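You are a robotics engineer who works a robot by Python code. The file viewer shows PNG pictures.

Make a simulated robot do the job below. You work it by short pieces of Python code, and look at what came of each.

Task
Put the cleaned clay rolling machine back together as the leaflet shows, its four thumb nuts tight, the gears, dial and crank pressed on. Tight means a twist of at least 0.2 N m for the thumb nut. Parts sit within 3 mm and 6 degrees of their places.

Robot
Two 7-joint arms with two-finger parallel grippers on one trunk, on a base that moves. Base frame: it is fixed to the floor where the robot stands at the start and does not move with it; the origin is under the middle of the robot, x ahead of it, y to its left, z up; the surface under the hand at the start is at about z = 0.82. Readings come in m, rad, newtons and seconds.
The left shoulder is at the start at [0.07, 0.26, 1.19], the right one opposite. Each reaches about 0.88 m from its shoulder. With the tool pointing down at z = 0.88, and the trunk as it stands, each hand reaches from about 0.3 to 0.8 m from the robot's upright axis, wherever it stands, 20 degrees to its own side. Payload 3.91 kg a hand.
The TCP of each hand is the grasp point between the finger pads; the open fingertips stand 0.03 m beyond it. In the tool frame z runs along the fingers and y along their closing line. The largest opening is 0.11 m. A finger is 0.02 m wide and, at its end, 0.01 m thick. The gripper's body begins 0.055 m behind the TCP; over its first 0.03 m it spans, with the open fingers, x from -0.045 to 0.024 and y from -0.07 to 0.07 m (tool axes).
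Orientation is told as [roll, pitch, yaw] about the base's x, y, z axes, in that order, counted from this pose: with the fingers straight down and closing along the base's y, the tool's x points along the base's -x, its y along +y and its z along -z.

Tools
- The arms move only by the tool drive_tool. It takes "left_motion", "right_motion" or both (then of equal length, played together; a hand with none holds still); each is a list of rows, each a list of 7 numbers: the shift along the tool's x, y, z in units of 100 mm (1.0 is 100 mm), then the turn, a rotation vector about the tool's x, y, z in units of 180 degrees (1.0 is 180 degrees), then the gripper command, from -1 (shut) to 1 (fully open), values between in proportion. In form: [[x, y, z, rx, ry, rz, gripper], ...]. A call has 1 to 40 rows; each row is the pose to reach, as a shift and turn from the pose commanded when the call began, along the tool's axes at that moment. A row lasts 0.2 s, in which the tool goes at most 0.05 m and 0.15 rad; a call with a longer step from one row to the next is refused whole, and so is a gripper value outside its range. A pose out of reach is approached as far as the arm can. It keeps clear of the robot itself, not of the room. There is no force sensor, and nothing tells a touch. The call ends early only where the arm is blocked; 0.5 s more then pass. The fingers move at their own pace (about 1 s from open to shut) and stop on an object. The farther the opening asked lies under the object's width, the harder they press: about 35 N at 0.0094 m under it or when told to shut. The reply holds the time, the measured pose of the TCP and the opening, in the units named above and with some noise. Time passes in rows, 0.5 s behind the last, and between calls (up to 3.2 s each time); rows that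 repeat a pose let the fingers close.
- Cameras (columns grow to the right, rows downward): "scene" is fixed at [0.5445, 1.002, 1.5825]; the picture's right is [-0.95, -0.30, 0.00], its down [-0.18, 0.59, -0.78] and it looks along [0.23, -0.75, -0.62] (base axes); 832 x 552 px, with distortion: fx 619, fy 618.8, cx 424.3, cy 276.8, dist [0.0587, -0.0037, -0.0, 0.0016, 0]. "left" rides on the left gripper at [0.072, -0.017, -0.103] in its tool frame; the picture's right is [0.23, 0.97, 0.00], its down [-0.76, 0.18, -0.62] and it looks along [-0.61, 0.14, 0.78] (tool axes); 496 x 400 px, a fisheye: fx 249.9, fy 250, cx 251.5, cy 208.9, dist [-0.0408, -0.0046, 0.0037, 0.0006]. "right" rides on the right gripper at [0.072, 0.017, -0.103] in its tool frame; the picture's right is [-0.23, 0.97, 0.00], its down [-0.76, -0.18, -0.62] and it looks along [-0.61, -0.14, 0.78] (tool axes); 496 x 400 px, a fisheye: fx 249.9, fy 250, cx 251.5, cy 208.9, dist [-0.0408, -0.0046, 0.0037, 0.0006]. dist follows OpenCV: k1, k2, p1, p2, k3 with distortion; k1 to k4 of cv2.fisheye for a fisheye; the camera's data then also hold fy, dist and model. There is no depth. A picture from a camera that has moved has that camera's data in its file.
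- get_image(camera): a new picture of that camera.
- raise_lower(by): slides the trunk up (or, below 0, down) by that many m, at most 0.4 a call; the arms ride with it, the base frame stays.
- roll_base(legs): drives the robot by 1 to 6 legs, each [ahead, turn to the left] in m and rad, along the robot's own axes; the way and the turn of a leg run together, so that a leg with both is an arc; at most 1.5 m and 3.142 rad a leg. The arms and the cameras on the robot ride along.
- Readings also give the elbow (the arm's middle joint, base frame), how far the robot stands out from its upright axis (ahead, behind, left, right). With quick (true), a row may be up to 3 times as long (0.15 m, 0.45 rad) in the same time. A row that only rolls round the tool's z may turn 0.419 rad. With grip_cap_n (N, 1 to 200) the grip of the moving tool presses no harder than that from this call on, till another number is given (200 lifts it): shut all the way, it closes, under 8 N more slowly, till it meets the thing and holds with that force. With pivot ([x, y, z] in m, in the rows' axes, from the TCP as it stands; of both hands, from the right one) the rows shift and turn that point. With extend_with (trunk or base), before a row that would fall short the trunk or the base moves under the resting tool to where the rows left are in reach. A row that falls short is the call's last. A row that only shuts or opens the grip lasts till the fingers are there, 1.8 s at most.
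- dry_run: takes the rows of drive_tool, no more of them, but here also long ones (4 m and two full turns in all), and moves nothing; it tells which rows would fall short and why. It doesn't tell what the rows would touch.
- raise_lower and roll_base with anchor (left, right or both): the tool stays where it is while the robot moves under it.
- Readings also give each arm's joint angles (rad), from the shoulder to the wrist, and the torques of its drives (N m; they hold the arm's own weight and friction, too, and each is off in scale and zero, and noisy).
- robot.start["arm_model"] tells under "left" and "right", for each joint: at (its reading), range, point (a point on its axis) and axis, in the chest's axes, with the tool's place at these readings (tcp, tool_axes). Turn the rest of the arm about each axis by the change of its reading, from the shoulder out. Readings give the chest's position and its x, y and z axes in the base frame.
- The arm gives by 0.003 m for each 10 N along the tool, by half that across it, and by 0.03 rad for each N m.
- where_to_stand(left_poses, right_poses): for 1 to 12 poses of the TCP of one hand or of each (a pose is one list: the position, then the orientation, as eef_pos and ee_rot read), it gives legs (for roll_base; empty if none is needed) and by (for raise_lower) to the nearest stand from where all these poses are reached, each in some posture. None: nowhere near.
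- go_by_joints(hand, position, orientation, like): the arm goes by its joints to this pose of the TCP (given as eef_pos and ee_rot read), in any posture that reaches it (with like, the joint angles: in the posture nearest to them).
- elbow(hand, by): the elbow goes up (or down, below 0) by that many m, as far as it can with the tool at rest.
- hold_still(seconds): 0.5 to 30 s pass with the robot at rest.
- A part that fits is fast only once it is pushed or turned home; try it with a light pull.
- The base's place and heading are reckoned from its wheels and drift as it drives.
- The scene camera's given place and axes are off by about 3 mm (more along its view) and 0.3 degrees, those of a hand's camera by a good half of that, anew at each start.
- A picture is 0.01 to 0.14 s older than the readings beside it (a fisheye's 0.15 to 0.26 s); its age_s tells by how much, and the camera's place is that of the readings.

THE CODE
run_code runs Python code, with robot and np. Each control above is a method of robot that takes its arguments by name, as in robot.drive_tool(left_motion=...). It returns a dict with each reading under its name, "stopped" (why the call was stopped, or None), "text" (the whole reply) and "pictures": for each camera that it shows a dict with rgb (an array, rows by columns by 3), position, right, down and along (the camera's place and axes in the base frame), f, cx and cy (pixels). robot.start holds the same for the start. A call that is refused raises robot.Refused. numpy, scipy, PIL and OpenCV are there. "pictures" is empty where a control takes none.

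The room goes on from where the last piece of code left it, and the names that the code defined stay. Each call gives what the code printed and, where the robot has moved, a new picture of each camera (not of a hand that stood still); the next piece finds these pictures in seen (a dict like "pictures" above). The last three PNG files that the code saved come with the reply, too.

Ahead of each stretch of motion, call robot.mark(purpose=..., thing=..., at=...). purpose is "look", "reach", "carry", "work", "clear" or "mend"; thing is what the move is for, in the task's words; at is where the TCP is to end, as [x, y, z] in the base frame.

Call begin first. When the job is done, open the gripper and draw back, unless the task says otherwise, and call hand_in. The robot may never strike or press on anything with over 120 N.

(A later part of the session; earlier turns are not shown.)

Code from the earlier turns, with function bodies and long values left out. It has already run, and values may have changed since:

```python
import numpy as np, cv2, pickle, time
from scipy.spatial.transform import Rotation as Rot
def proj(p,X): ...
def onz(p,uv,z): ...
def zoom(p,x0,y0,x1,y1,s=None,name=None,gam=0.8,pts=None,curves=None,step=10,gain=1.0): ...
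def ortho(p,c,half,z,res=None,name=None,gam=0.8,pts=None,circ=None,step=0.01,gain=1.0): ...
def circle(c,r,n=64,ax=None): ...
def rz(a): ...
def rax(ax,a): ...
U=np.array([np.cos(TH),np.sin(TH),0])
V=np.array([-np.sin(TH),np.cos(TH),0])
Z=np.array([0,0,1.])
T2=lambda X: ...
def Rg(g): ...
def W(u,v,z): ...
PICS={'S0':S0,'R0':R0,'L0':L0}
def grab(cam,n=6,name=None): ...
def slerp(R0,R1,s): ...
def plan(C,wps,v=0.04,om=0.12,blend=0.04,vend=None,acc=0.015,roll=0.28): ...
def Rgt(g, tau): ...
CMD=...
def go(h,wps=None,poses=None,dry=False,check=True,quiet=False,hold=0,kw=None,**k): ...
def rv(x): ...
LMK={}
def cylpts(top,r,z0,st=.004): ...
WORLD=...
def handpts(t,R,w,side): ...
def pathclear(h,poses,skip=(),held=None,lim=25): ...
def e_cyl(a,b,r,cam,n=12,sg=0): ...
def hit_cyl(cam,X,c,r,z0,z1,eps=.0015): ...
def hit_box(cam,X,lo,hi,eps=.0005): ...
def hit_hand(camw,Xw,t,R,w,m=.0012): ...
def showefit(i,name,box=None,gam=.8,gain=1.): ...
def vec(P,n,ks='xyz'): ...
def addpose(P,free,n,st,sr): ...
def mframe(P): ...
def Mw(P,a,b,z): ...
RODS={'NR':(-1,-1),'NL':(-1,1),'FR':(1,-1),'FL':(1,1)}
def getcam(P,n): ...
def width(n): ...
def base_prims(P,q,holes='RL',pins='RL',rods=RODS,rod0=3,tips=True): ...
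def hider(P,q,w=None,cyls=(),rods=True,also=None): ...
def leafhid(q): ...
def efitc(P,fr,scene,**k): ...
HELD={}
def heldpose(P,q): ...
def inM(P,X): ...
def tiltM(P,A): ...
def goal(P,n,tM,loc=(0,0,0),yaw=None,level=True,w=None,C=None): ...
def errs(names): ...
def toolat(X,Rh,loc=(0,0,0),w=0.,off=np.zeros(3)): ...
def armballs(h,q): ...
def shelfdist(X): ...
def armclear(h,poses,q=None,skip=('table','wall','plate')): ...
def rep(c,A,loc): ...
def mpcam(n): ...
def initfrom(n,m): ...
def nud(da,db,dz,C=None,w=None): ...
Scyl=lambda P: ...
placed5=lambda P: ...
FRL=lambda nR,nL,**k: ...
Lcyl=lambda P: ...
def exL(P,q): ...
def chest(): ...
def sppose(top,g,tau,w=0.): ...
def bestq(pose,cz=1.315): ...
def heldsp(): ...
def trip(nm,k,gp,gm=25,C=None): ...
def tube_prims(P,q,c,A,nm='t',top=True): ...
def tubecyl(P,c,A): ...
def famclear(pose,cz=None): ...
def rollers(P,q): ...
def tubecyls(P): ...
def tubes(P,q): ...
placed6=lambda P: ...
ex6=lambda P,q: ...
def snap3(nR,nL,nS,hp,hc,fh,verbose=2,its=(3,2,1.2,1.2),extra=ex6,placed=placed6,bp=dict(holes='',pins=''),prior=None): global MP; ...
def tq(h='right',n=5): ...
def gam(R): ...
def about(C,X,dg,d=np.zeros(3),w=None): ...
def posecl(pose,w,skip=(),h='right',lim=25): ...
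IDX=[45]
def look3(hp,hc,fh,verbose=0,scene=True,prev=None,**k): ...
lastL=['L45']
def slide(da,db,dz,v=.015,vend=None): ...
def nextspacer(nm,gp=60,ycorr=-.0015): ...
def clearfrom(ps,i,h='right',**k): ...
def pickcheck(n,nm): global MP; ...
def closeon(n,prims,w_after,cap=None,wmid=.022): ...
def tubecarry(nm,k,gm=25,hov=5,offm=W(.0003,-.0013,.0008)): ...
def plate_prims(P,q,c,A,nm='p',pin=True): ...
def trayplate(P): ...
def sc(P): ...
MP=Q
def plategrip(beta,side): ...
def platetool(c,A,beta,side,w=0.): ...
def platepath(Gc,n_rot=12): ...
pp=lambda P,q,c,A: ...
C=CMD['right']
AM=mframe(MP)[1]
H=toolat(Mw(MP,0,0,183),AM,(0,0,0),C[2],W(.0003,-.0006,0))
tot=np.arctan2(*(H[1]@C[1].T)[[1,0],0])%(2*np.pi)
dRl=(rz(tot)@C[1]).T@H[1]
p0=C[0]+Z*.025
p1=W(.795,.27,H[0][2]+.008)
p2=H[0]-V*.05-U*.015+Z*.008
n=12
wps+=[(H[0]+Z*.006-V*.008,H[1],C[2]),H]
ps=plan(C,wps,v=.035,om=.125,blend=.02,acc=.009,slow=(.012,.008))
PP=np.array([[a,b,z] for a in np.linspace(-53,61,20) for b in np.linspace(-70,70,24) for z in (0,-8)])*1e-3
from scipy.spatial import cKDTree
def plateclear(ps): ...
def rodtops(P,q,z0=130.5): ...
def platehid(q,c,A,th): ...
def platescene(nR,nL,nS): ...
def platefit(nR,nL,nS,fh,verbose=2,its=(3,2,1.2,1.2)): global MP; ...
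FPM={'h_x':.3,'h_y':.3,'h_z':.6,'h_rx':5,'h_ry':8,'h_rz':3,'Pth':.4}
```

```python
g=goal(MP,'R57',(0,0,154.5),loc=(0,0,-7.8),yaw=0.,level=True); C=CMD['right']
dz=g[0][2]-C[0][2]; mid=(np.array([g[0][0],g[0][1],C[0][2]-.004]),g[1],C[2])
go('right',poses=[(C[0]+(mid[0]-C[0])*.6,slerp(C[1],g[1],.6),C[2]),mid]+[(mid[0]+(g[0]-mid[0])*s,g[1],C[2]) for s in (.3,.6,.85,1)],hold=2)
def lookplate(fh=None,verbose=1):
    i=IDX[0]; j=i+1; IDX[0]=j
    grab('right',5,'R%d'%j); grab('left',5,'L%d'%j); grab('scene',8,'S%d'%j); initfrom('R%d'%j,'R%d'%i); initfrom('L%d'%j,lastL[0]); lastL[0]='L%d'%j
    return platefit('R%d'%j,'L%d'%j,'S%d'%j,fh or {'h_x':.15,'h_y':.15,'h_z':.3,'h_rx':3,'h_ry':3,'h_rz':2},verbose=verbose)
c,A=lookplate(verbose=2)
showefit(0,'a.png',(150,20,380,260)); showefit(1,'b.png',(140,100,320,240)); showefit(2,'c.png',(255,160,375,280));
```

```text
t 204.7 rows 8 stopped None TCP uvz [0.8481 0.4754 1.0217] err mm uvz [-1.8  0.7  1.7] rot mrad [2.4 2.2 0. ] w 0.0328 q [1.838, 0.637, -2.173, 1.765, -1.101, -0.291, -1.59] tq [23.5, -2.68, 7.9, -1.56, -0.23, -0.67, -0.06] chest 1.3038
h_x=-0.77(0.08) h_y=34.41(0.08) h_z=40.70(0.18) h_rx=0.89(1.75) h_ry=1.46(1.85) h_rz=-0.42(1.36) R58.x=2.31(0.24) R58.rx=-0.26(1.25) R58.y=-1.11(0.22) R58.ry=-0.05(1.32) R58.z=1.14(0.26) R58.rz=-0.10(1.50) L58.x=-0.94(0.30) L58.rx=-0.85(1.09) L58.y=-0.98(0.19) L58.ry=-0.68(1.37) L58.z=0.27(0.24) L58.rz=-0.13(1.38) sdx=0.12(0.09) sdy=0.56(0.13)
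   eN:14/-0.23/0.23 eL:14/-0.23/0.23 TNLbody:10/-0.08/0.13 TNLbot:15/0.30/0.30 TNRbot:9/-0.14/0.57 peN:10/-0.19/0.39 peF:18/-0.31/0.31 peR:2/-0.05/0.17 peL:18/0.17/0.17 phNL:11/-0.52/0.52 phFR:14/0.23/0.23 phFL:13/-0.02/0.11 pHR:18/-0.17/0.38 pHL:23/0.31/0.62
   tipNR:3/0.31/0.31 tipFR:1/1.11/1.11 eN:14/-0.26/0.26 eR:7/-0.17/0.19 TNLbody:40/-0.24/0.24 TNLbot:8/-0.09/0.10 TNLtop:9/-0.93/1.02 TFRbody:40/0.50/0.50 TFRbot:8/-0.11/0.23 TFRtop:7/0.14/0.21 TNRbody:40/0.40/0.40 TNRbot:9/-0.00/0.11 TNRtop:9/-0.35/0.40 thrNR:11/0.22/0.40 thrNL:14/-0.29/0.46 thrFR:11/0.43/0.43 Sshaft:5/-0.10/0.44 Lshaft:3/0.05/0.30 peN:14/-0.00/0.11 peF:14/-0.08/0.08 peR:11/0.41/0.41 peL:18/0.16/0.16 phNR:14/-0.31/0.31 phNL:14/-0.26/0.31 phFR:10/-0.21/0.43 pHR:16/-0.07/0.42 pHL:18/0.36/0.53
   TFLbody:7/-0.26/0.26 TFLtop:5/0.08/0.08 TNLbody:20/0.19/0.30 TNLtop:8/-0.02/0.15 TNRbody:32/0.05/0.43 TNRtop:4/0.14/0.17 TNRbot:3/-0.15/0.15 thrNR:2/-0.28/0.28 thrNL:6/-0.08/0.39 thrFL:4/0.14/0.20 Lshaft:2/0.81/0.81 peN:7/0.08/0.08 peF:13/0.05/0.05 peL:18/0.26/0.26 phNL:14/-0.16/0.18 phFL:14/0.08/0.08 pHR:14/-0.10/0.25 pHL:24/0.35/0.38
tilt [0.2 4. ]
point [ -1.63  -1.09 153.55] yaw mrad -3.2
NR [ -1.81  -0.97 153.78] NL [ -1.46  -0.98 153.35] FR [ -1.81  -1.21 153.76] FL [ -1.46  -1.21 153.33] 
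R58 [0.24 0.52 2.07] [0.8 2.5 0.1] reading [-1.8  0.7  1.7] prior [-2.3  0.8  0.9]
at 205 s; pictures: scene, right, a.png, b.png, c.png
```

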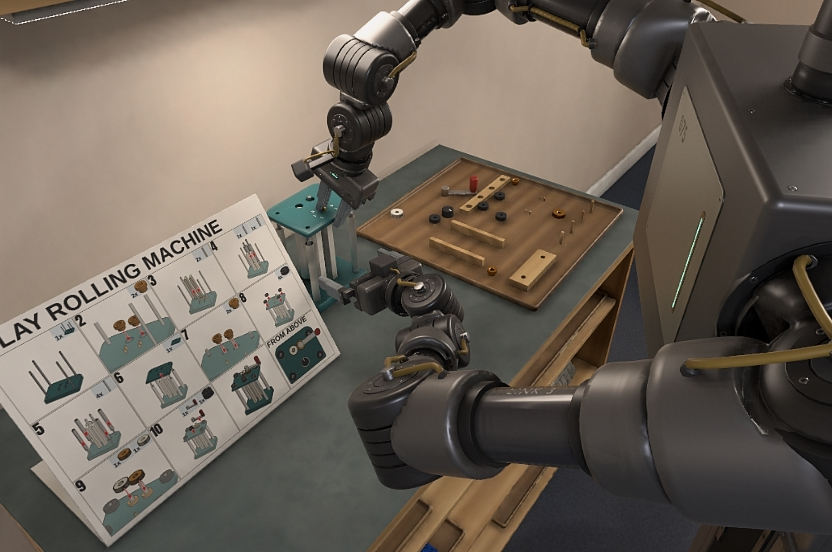

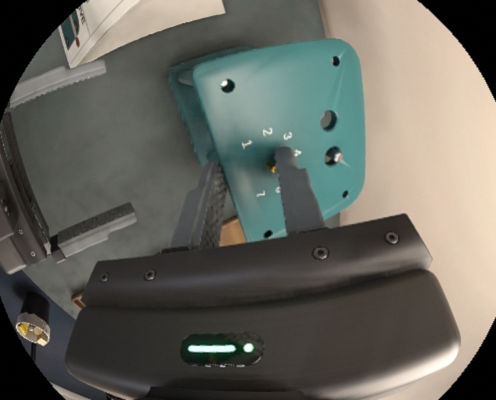

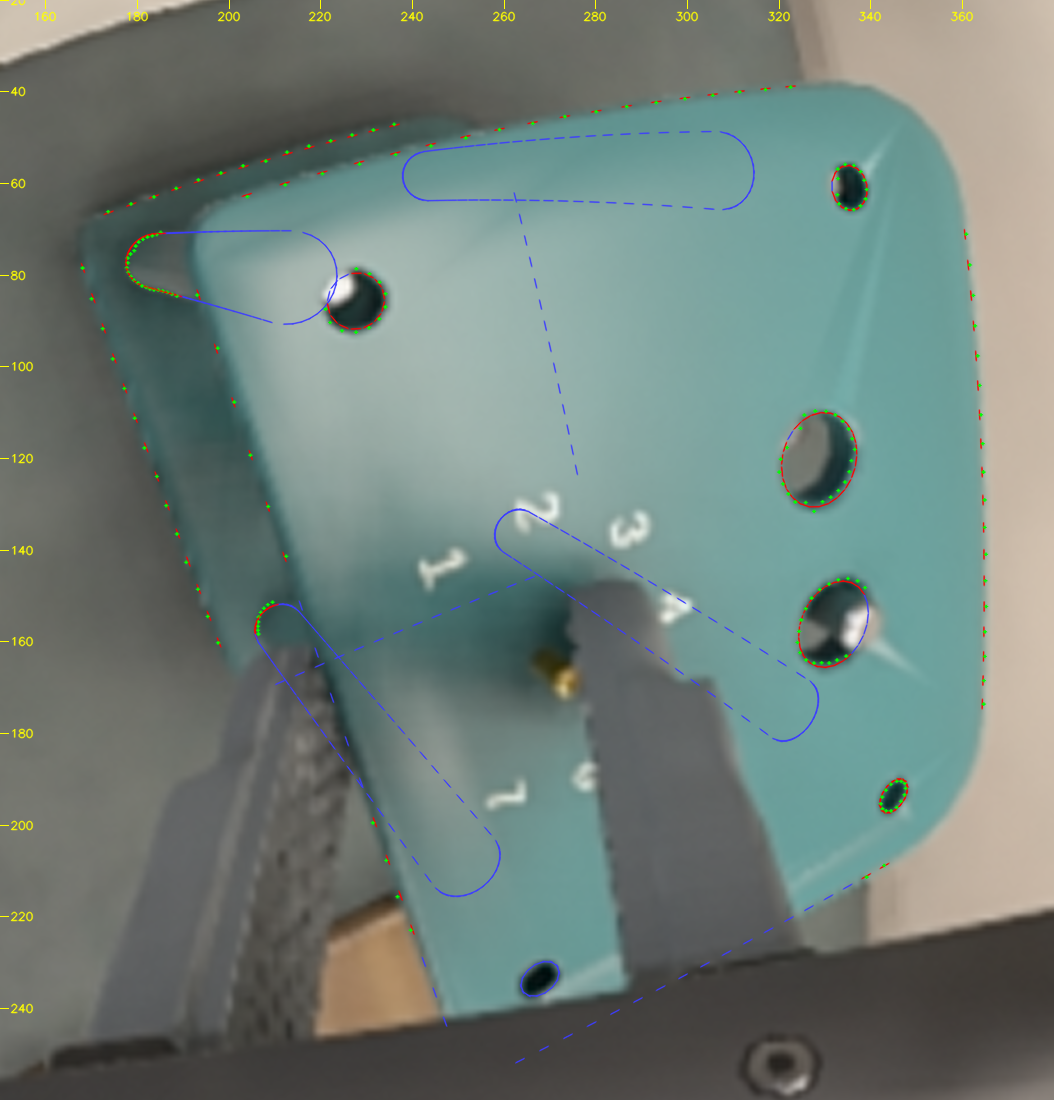

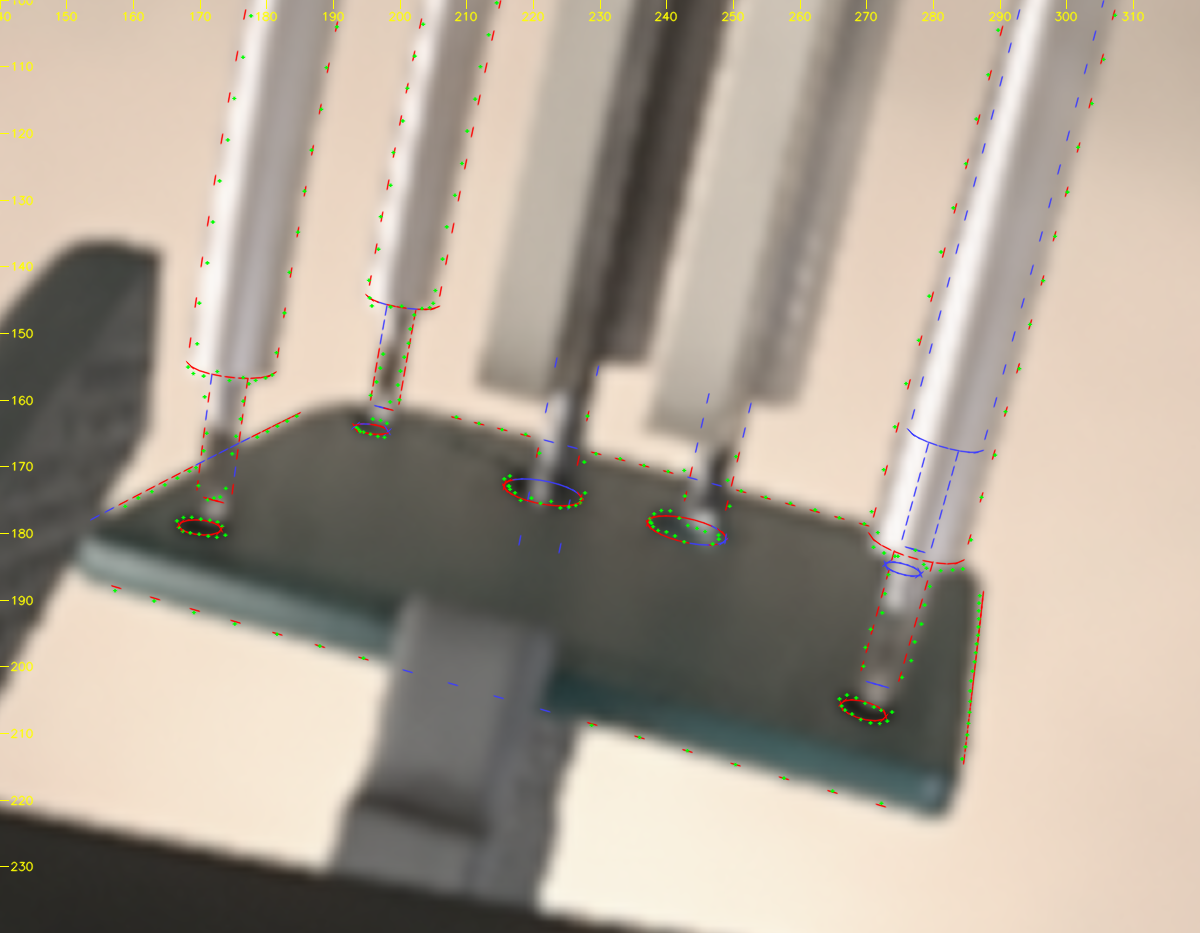

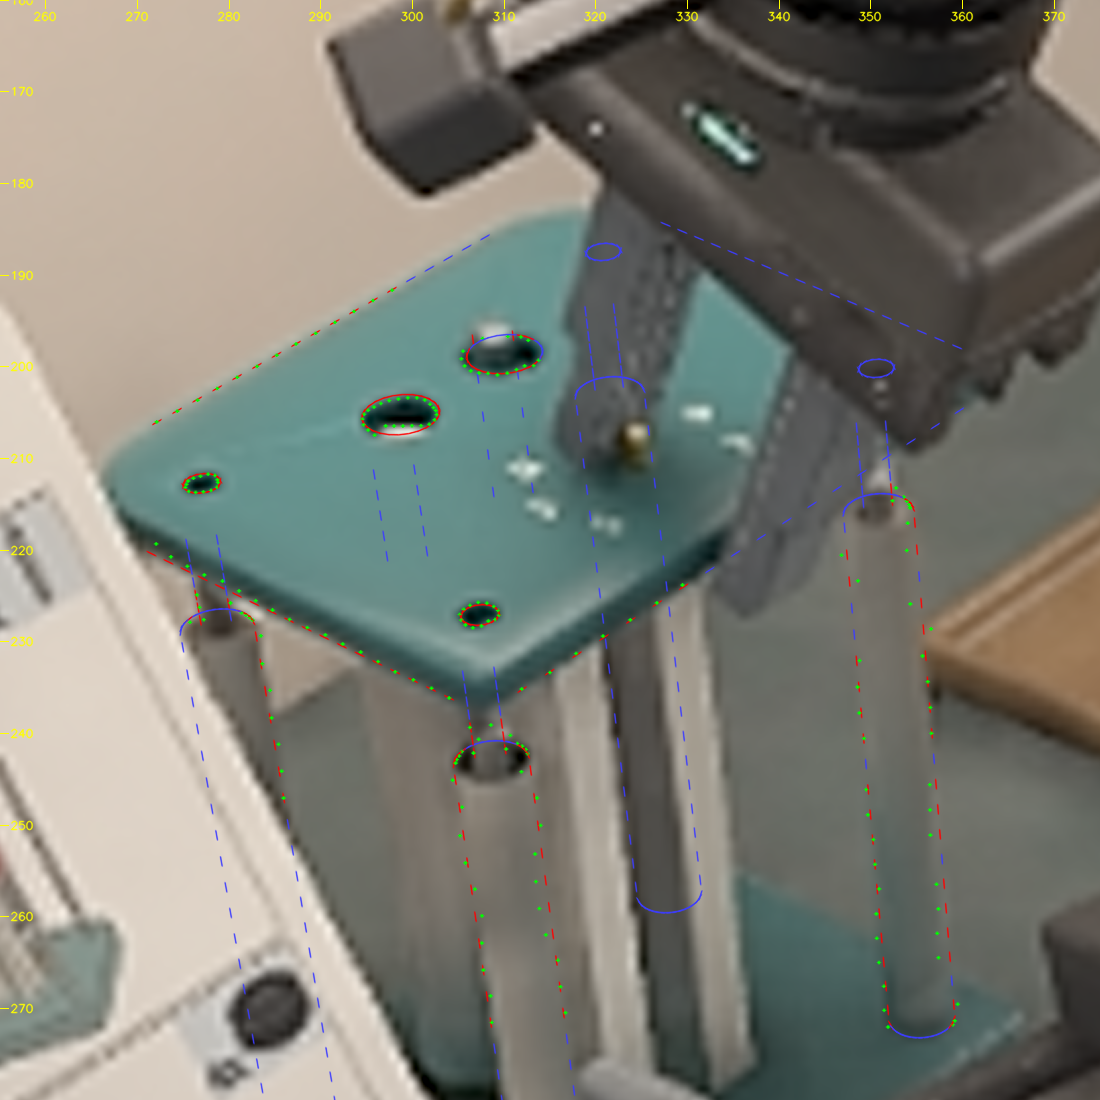

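```python
go('right',poses=[nud(1.0,.7,-.4),nud(1.5,1.0,-1.2)],hold=2)
c,A=lookplate()
q=getcam(MP,'R59'); cu=[proj(q,circle(Mw(MP,-37,54,150.5),.002)),proj(q,circle(c+A@np.array([-37,54,-7.8])*1e-3,.0034))]
zoom(PICS['R59'],210,70,245,100,name='a.png',curves=cu,step=5); showefit(1,'b.png',(140,130,300,230));
```

```text
t 205.6 rows 4 stopped None TCP uvz [0.8504 0.4752 1.0187] err mm uvz [-1.  -0.5 -0.1] rot mrad [2.4 2.2 0. ] w 0.0328 q [1.836, 0.635, -2.173, 1.756, -1.098, -0.291, -1.599] tq [23.6, -1.83, 7.51, -1.38, -0.18, -0.7, -0.08] chest 1.3038
h_x=-0.79(0.07) h_y=34.47(0.08) h_z=40.60(0.18) h_rx=-0.40(1.79) h_ry=3.33(1.85) h_rz=-0.68(1.35) R59.x=1.61(0.23) R59.rx=-0.69(1.25) R59.y=-0.32(0.21) R59.ry=0.44(1.31) R59.z=1.98(0.26) R59.rz=-0.26(1.47) L59.x=-0.98(0.28) L59.rx=-0.27(1.08) L59.y=-1.00(0.18) L59.ry=-0.63(1.37) L59.z=0.39(0.24) L59.rz=-0.10(1.36) sdx=0.12(0.09) sdy=0.58(0.14)
tilt [1.4 5.5]
point [  0.32  -0.28 152.59] yaw mrad -3.1
NR [  0.15  -0.17 152.94] NL [  0.49  -0.17 152.35] FR [  0.15  -0.4  152.84] FL [  0.49  -0.4  152.24] 
R59 [0.67 0.34 2.16] [0.6 1.8 0.4] reading [-1.  -0.5 -0.1] prior [-1.   0.1  0.2]
at 206 s; pictures: scene, a.png, b.png
```

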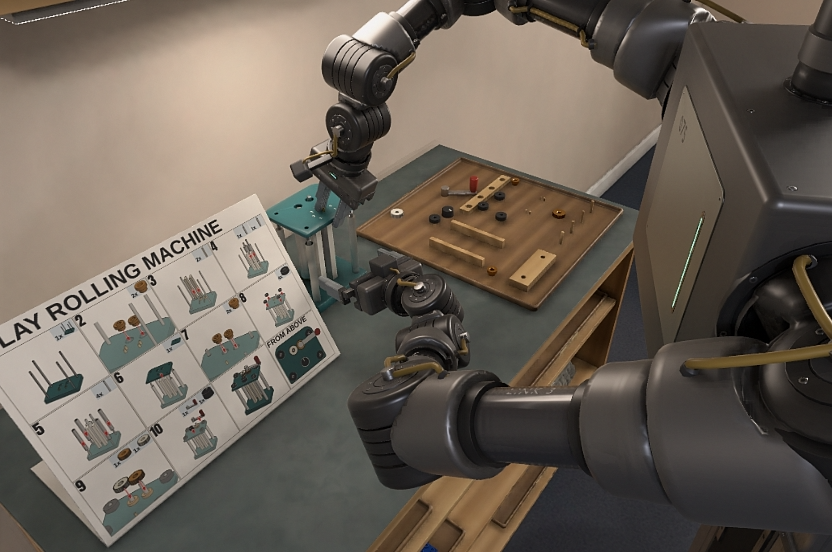

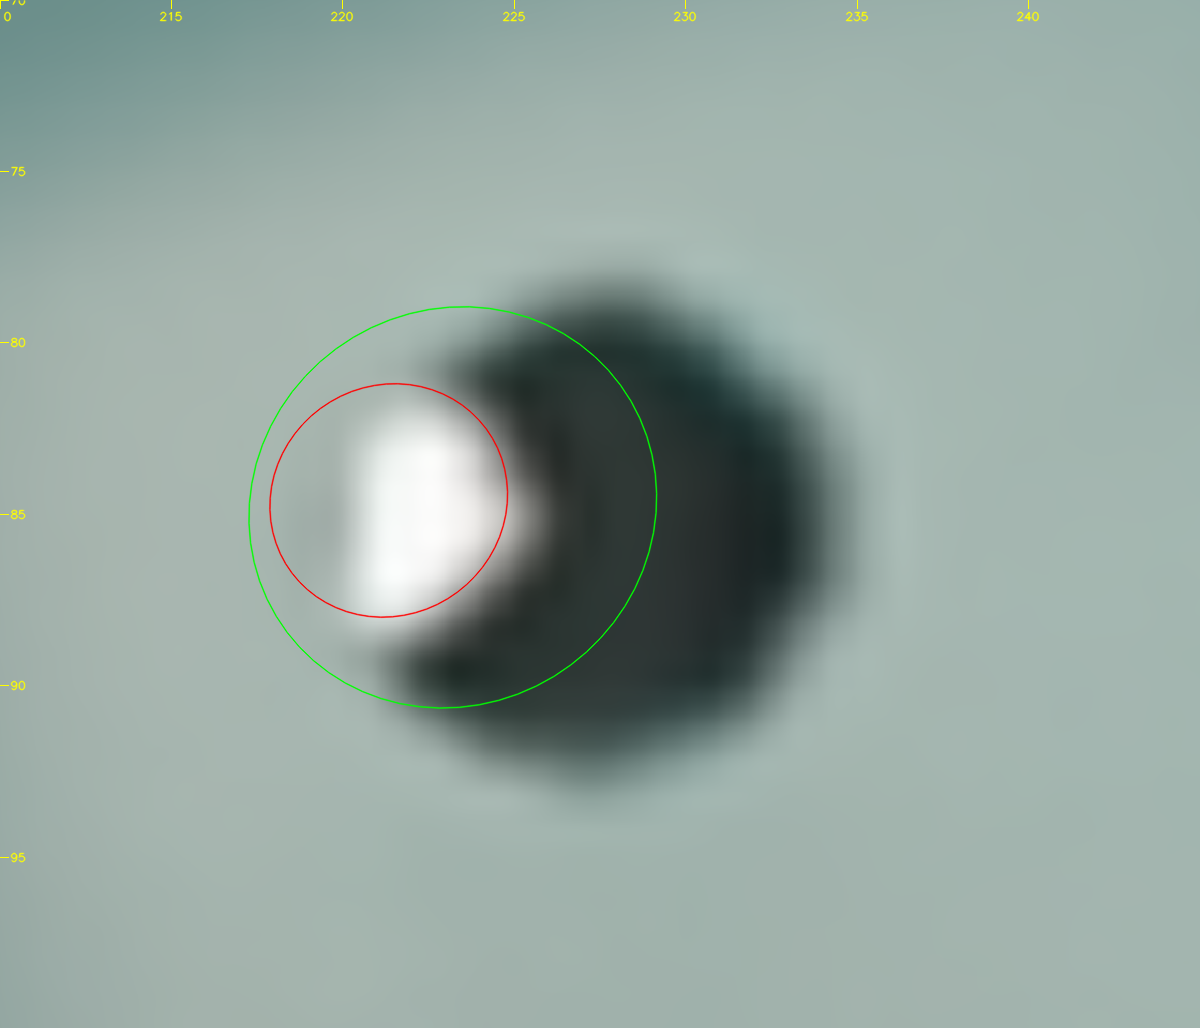

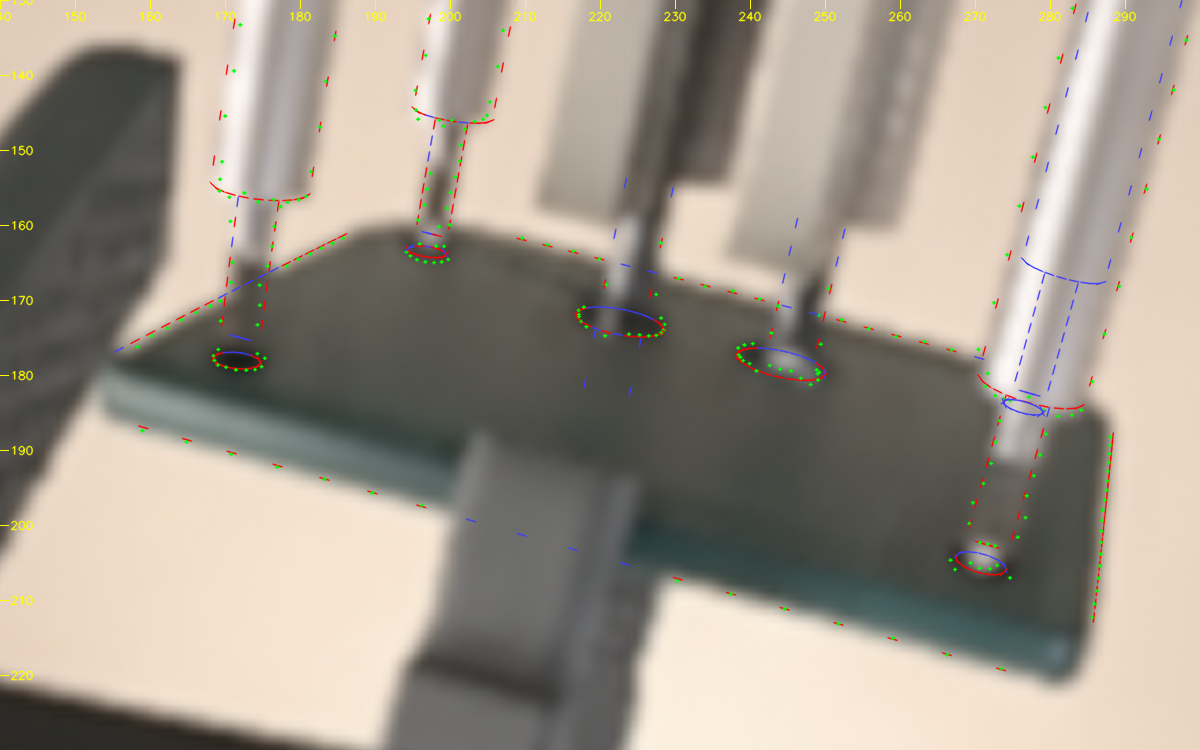

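```python
go('right',poses=[nud(-.15,.2,-1.2),nud(-.15,.2,-2.8),nud(-.15,.2,-4.6),nud(-.15,.2,-6.5)],hold=2)
c,A=lookplate()
showefit(0,'a.png',(150,20,380,260)); showefit(1,'b.png',(140,130,300,230));
```

```text
t 206.9 rows 6 stopped None TCP uvz [0.8508 0.476  1.0128] err mm uvz [-0.5  0.1  0.5] rot mrad [-0.5  3.2  0. ] w 0.0328 q [1.82, 0.628, -2.175, 1.745, -1.089, -0.298, -1.6] tq [24.14, -2.94, 8.5, -1.81, 0.46, -0.91, -0.04] chest 1.3038
h_x=-0.71(0.07) h_y=34.46(0.08) h_z=40.81(0.18) h_rx=1.75(1.92) h_ry=5.43(1.97) h_rz=0.13(1.34) R60.x=1.83(0.25) R60.rx=0.48(1.30) R60.y=-0.20(0.22) R60.ry=-0.50(1.37) R60.z=1.14(0.28) R60.rz=0.32(1.53) L60.x=-1.16(0.32) L60.rx=-0.20(1.13) L60.y=-0.94(0.19) L60.ry=-0.90(1.42) L60.z=0.40(0.25) L60.rz=-0.60(1.40) sdx=0.11(0.10) sdy=0.55(0.15)
tilt [4.7 3.9]
point [  0.53   0.54 145.4 ] yaw mrad -1.6
NR [  0.44   0.6  145.78] NL [  0.61   0.6  145.37] FR [  0.44   0.48 145.44] FL [  0.61   0.47 145.02] 
R60 [1.01 0.84 1.71] [0.1 3.  1.1] reading [-0.5  0.1  0.5] prior [-0.8  0.4  0.6]
at 207 s; pictures: scene, right, a.png, b.png
```

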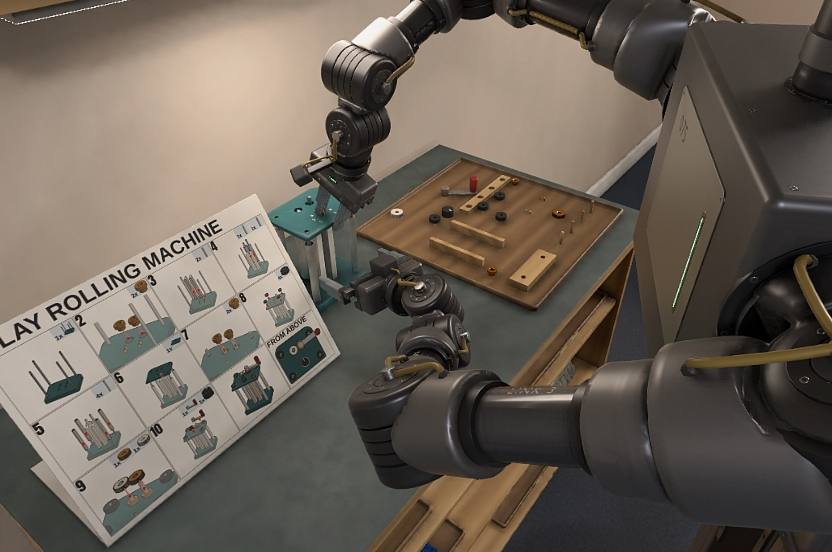

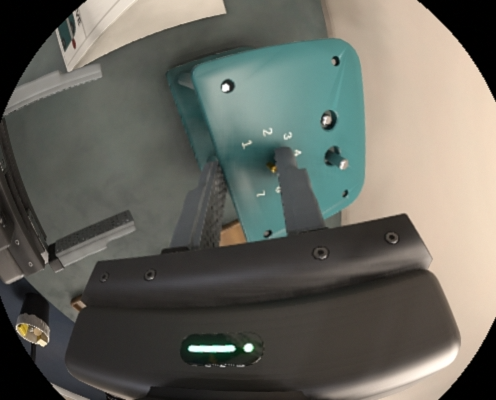

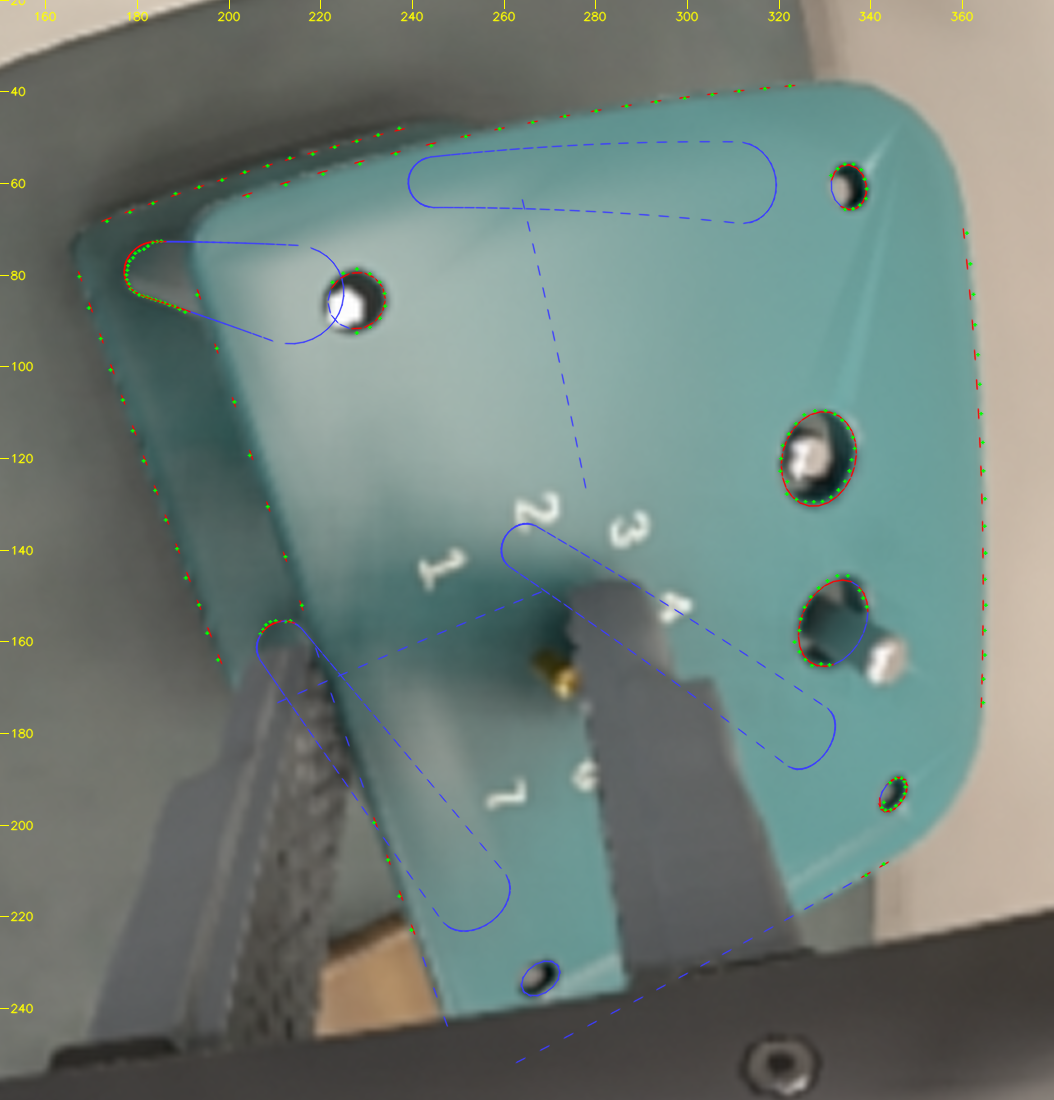

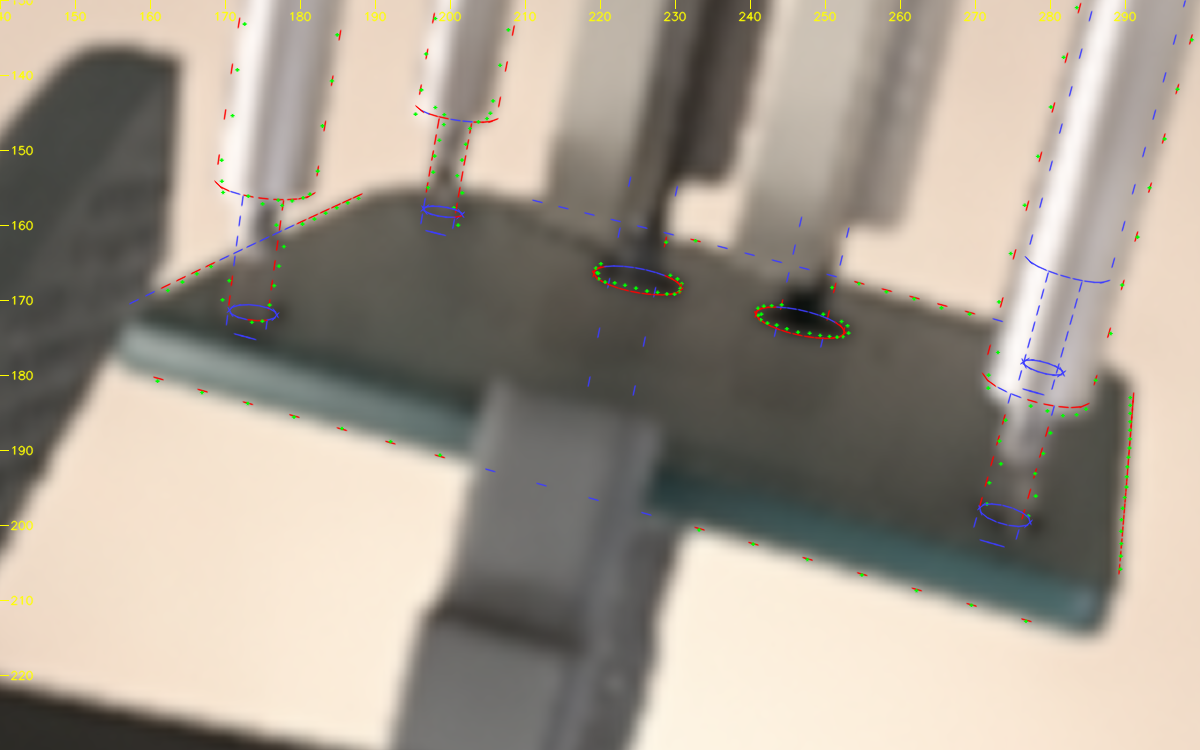

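```python
go('right',poses=[nud(-.3,-.3,-2.5),nud(-.4,-.4,-6),nud(-.4,-.4,-10),nud(-.4,-.4,-13.5),nud(-.4,-.4,-16),nud(-.4,-.4,-17.4)],hold=2)
c,A=lookplate()
showefit(0,'a.png',(150,20,380,260)); showefit(1,'b.png',(140,110,310,220));
```

```text
t 208.6 rows 8 stopped None TCP uvz [0.8506 0.4758 0.996 ] err mm uvz [-0.2  0.3  1.1] rot mrad [0.5 3.2 1. ] w 0.0328 q [1.756, 0.642, -2.133, 1.726, -1.093, -0.34, -1.627] tq [23.93, -1.21, 7.37, -1.27, -0.09, -1.0, -0.04] chest 1.3056
h_x=-0.72(0.08) h_y=34.45(0.09) h_z=40.65(0.21) h_rx=2.32(2.26) h_ry=3.95(2.17) h_rz=0.92(1.66) R61.x=1.22(0.26) R61.rx=0.71(1.40) R61.y=-0.52(0.23) R61.ry=-1.72(1.47) R61.z=1.37(0.30) R61.rz=-0.63(1.59) L61.x=-0.94(0.30) L61.rx=0.17(1.16) L61.y=-1.35(0.20) L61.ry=0.26(1.49) L61.z=0.43(0.24) L61.rz=-0.28(1.44) sdx=-0.00(0.10) sdy=0.44(0.17)
tilt [1.4 2.4]
point [  0.2   -0.32 128.4 ] yaw mrad -2.1
NR [  0.09  -0.24 128.59] NL [  0.32  -0.24 128.33] FR [  0.09  -0.39 128.48] FL [  0.31  -0.39 128.22] 
R61 [1.09 0.43 1.89] [ 0.9  1.3 -0.2] reading [-0.2  0.3  1.1] prior [-0.2  0.5  0.5]
at 209 s; pictures: scene, right, a.png, b.png
```

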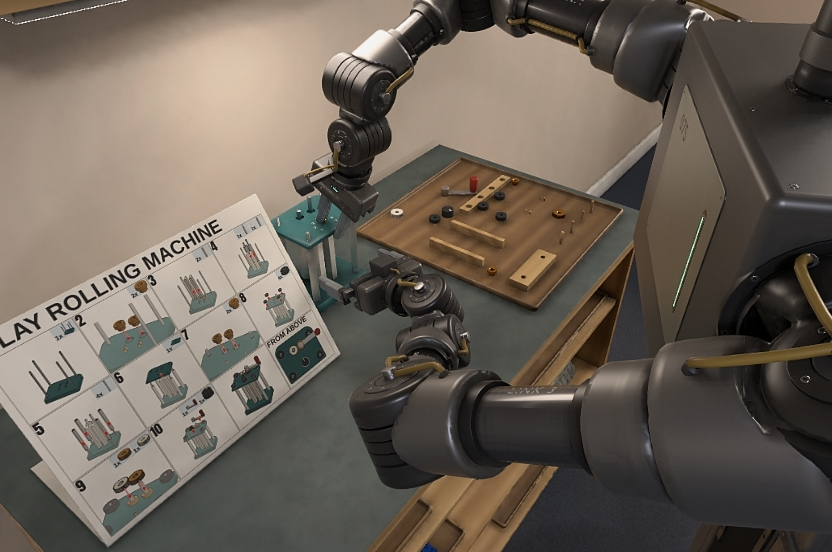

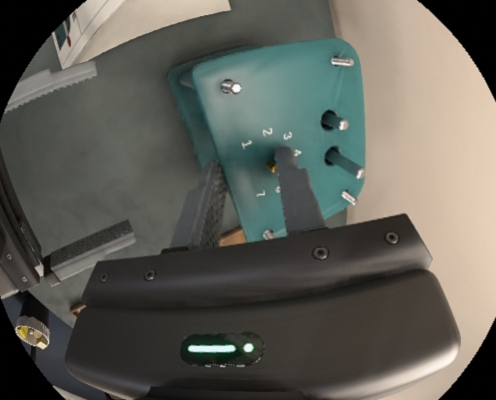

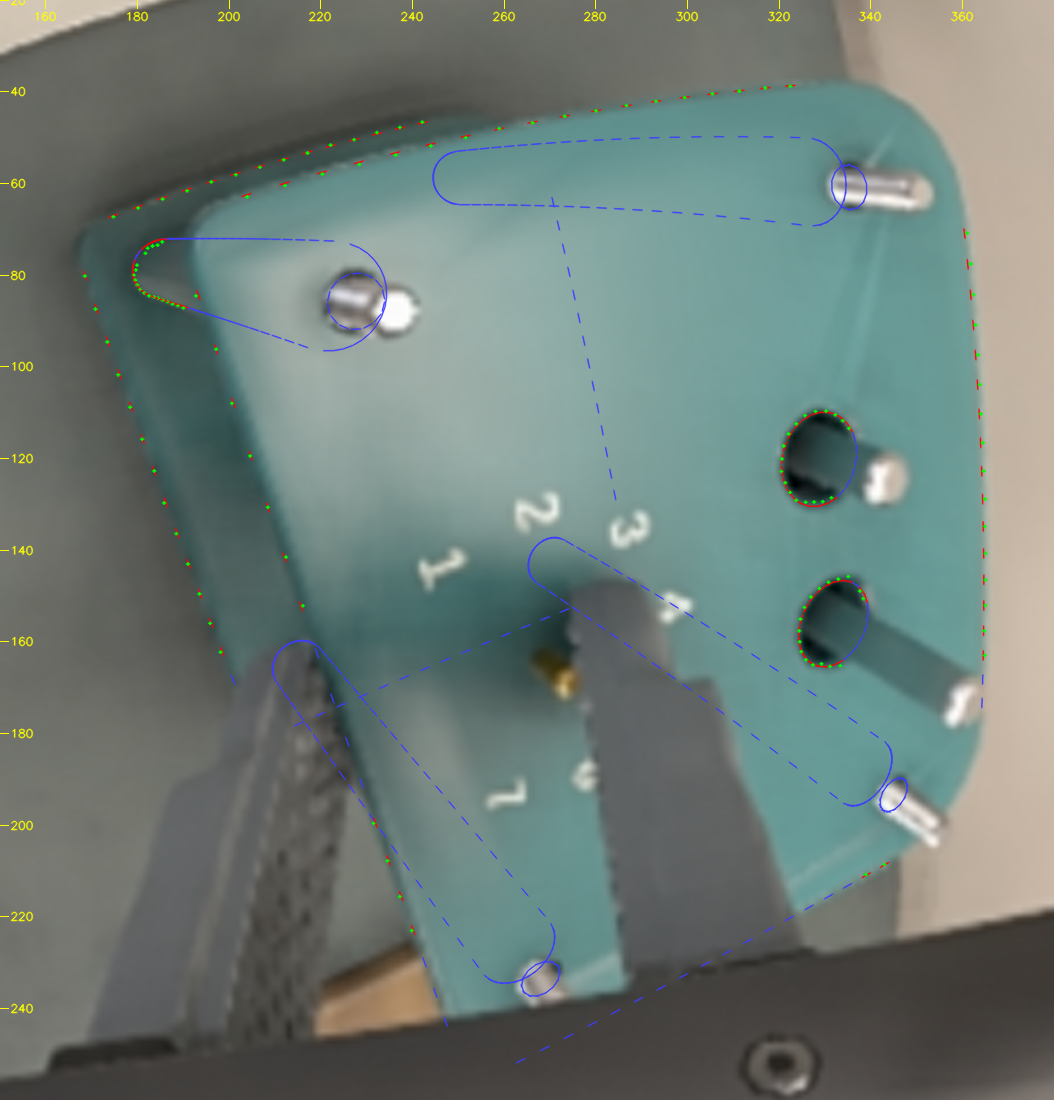

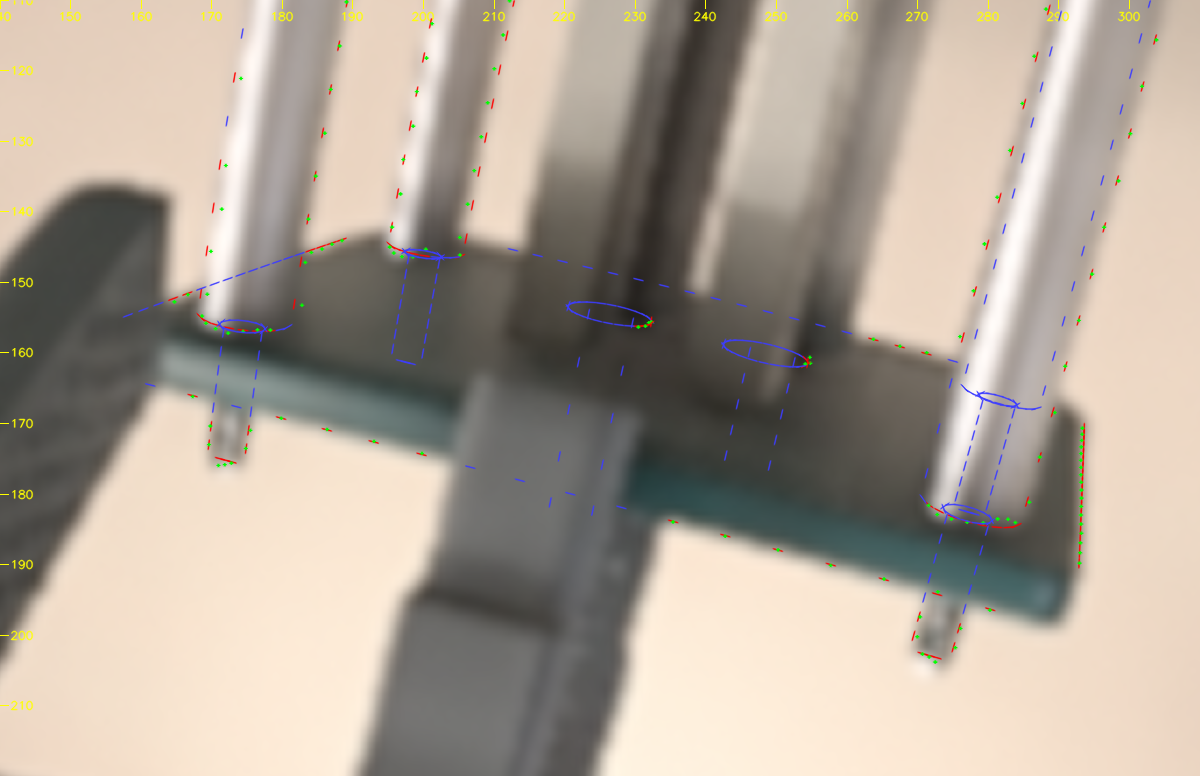

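```python
robot.mark(purpose='clear',thing='top plate',at=[float(x) for x in CMD['right'][0]+Z*.03])
go('right',poses=[nud(0,0,-.4),nud(0,0,-.4,w=.044)],hold=1)
WORLD['top']=np.array([Mw(MP,a,b,z) for a in np.linspace(-53,61,30) for b in np.linspace(-70,70,36) for z in (136,128)]); WORLD['pin']=cylpts(Mw(MP,-25,0,144.4),.002,.973)
def boxpts(u0,u1,v0,v1,z1,z0=.824): return np.array([W(u,v,z) for u in np.linspace(u0,u1,max(2,int((u1-u0)/.003))) for v in np.linspace(v0,v1,max(2,int((v1-v0)/.003))) for z in np.linspace(z0,z1,4)])
qS=getcam(MP,'S61'); ortho(qS,W(.745,.208,0),(.11,.11),.844,name='a.png')
q=getcam(MP,'P6')
for px,z in (((401,115),.844),):pass
for nm,px in (('barL near',(482.5,259)),('barR near',(502,239.5))):
    print(nm,T2(onz(getcam(MP,'P6s'),np.array(px,float),.844)))
WORLD['bars']=np.concatenate([boxpts(.673,.810,v-.005,v+.005,.844) for v in (.169,.247)]); WORLD['rack']=boxpts(.566,.606,.147,.269,.839)
WORLD['pegs']=np.concatenate([cylpts(W(.5865,v,.857),.003,.825) for v in (-.067,-.017,.033,.083)])
BT=np.array([.0038,-.00055,.0274])
def bushpose(top,g,tau=25,w=0.): R=Rgt(g,tau); return (top-R@BT,R,w)
for g in (90,105,120,135): p=bushpose(LMK['bushA'],g); print(g,posecl(p,.032),bestq(p,1.305))
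for b,z in ((14,167),(-14,184)):
    for g in (80,90,100):
        p=bushpose(Mw(MP,24.8,b,z),g); m=bestq(p,1.305); print(b,g,m,round(min(shelfdist(c)-r for c,r in armballs('right',m[1]))*1e3),posecl(bushpose(Mw(MP,24.8,b,142.5),g),.026))
```

```text
t 209.8 rows 3 stopped None TCP uvz [0.8507 0.4762 0.9955] err mm uvz [-0.1  0.7  1. ] rot mrad [0.5 3.2 1. ] w 0.044 q [1.754, 0.641, -2.131, 1.723, -1.091, -0.34, -1.628] tq [21.76, -2.14, 6.91, -1.15, -0.32, -0.3, 0.0] chest 1.3056
barL near [0.6761 0.2495 0.844 ]
barR near [0.6791 0.1681 0.844 ]
90 {'table': (11.2, 'finger'), 'bars': (-1.4, 'finger'), 'rack': (15.4, 'finger')} (np.float64(0.56), [0.61, 1.5, -1.39, 1.95, -0.55, 0.0, 0.72])
105 {'table': (12.0, 'finger'), 'bars': (2.5, 'finger'), 'rack': (12.9, 'finger')} (np.float64(0.63), [0.77, 1.45, -1.47, 1.88, -0.71, 0.1, 0.49])
120 {'table': (11.2, 'finger'), 'bars': (7.2, 'finger'), 'rack': (12.3, 'finger')} (np.float64(0.68), [1.17, 1.39, -1.89, 1.82, -0.78, 0.19, 0.28])
135 {'table': (11.5, 'finger'), 'bars': (11.3, 'finger'), 'rack': (13.8, 'finger')} (np.float64(0.58), [1.28, 1.31, -1.97, 1.77, -0.88, 0.24, 0.06])
14 80 (np.float64(0.57), [1.69, 0.76, -1.96, 1.22, -0.89, 0.37, 1.2]) 57 {'scrL': (10.5, 'finger'), 'scrR': (22.3, 'finger'), 'rS': (8.3, 'finger'), 'rL': (7.8, 'finger'), 'top': (1.5, 'finger'), 'pin': (23.1, 'finger')}
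14 90 (np.float64(0.55), [1.7, 0.71, -2.02, 1.12, -0.91, 0.51, 1.0]) 54 {'FL': (24.0, 'finger'), 'scrL': (10.6, 'finger'), 'scrR': (20.1, 'finger'), 'rS': (8.4, 'finger'), 'rL': (11.6, 'finger'), 'top': (1.5, 'finger'), 'pin': (24.5, 'finger')}
14 100 (np.float64(0.51), [1.69, 0.65, -2.06, 0.98, -0.96, 0.64, 0.77]) 52 {'FL': (21.3, 'finger'), 'scrL': (10.6, 'finger'), 'scrR': (16.8, 'finger'), 'rS': (8.3, 'finger'), 'rL': (7.9, 'finger'), 'TFL': (24.4, 'finger'), 'top': (1.5, 'finger')}
-14 80 (np.float64(0.55), [1.74, 0.82, -1.99, 1.25, -0.91, 0.4, 1.17]) 42 {'FR': (21.2, 'finger'), 'scrL': (19.2, 'finger'), 'scrR': (10.5, 'finger'), 'rS': (12.9, 'finger'), 'rL': (8.5, 'finger'), 'top': (1.5, 'finger')}
-14 90 (np.float64(0.5), [1.75, 0.76, -2.06, 1.15, -0.92, 0.54, 0.98]) 41 {'FR': (23.4, 'finger'), 'scrL': (20.8, 'finger'), 'scrR': (10.6, 'finger'), 'rS': (14.7, 'finger'), 'rL': (8.6, 'finger'), 'top': (1.5, 'finger'), 'pin': (23.7, 'finger')}
-14 100 (np.float64(0.48), [1.74, 0.7, -2.08, 1.02, -0.98, 0.66, 0.74]) 34 {'scrL': (22.1, 'finger'), 'scrR': (10.6, 'finger'), 'rS': (11.5, 'finger'), 'rL': (8.5, 'finger'), 'top': (1.5, 'finger'), 'pin': (22.2, 'finger')}
at 210 s; pictures: scene, right, a.png
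```

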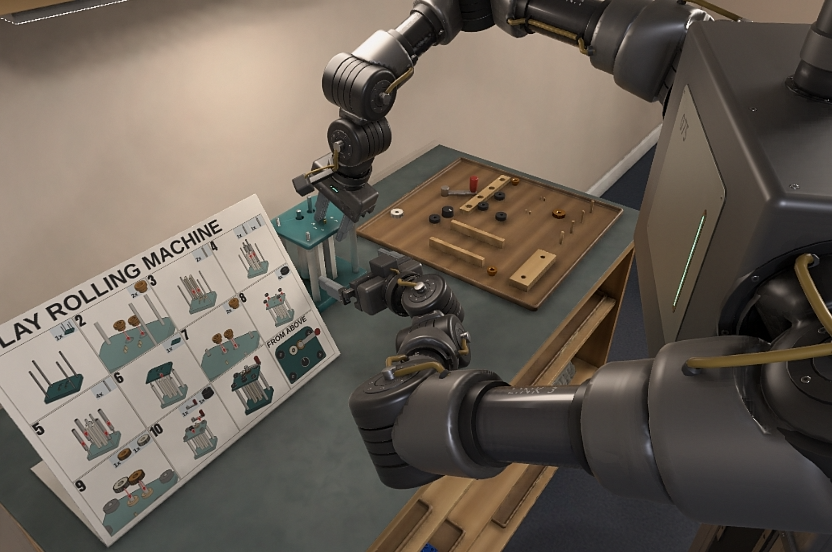

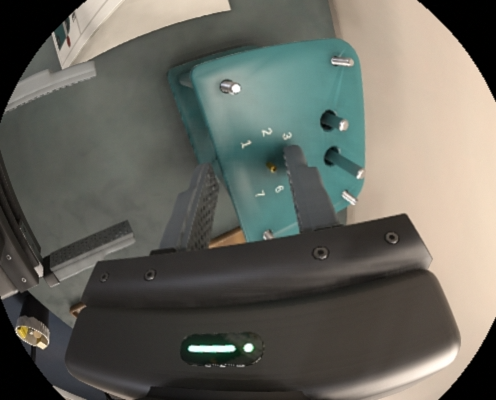

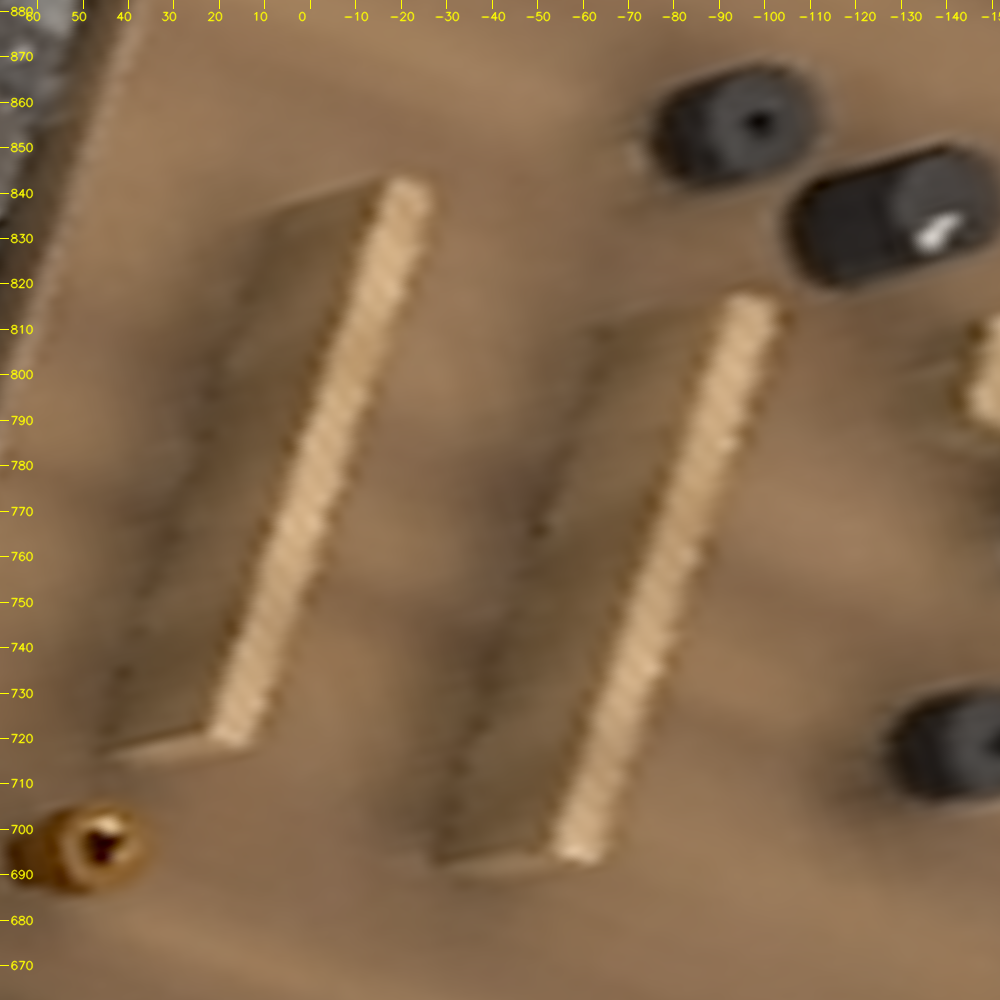

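```python
BT=np.array([.0036,-.00055,.0272]); TB=20
C=CMD['right']; G=bushpose(LMK['bushA'],130,TB,.032)
up=(C[0]-C[1][:,2]*.012+Z*.03,C[1],.044)
wps=[up,(W(.77,.37,1.02),Rg(210)@rax([1,0,0],0)@slerp(np.eye(3),Rg(270).T@C[1],.4),.038),(W(.675,.265,.95),Rgt(145,15),.032),(G[0]+Z*.03,G[1],.032),(G[0]+Z*.007,G[1],.032)]
ps=plan(C,wps,v=.045,om=.14,blend=[.015,.06,.04,.012],slow=(.012,.008))
print(len(ps),pathclear('right',ps),armclear('right',ps))
robot.mark(purpose='reach',thing='bush',at=[float(x) for x in G[0]])
go('right',poses=ps,hold=2)
grab('right',5,'P7'); zoom(PICS['P7'],170,80,330,220,name='a.png');
```

```text
24 {'scrL': (14.4, 'finger', 0), 'scrR': (14.6, 'finger', 0), 'top': (4.7, 'finger', 0), 'pin': (4.4, 'finger', 0), 'NR': (22.8, 'finger', 5), 'bars': (13.3, 'finger', 23), 'rack': (14.6, 'finger', 23), 'table': (18.4, 'finger', 23)} {'qend': [1.42, 1.33, -2.13, 1.87, -0.83, 0.12, 0.2], 'ikerr': np.float64(0.0)}
t 215.5 rows 26 stopped None TCP uvz [0.6512 0.2546 0.8719] err mm uvz [-0.6  0.6  1.5] rot mrad [-3.6 -0.5 -2.9] w 0.0329 q [1.417, 1.332, -2.122, 1.869, -0.831, 0.113, 0.208] tq [10.86, 1.51, 5.65, 1.85, -0.19, 0.45, -0.06] chest 1.3062
at 215 s; pictures: scene, right, a.png
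```

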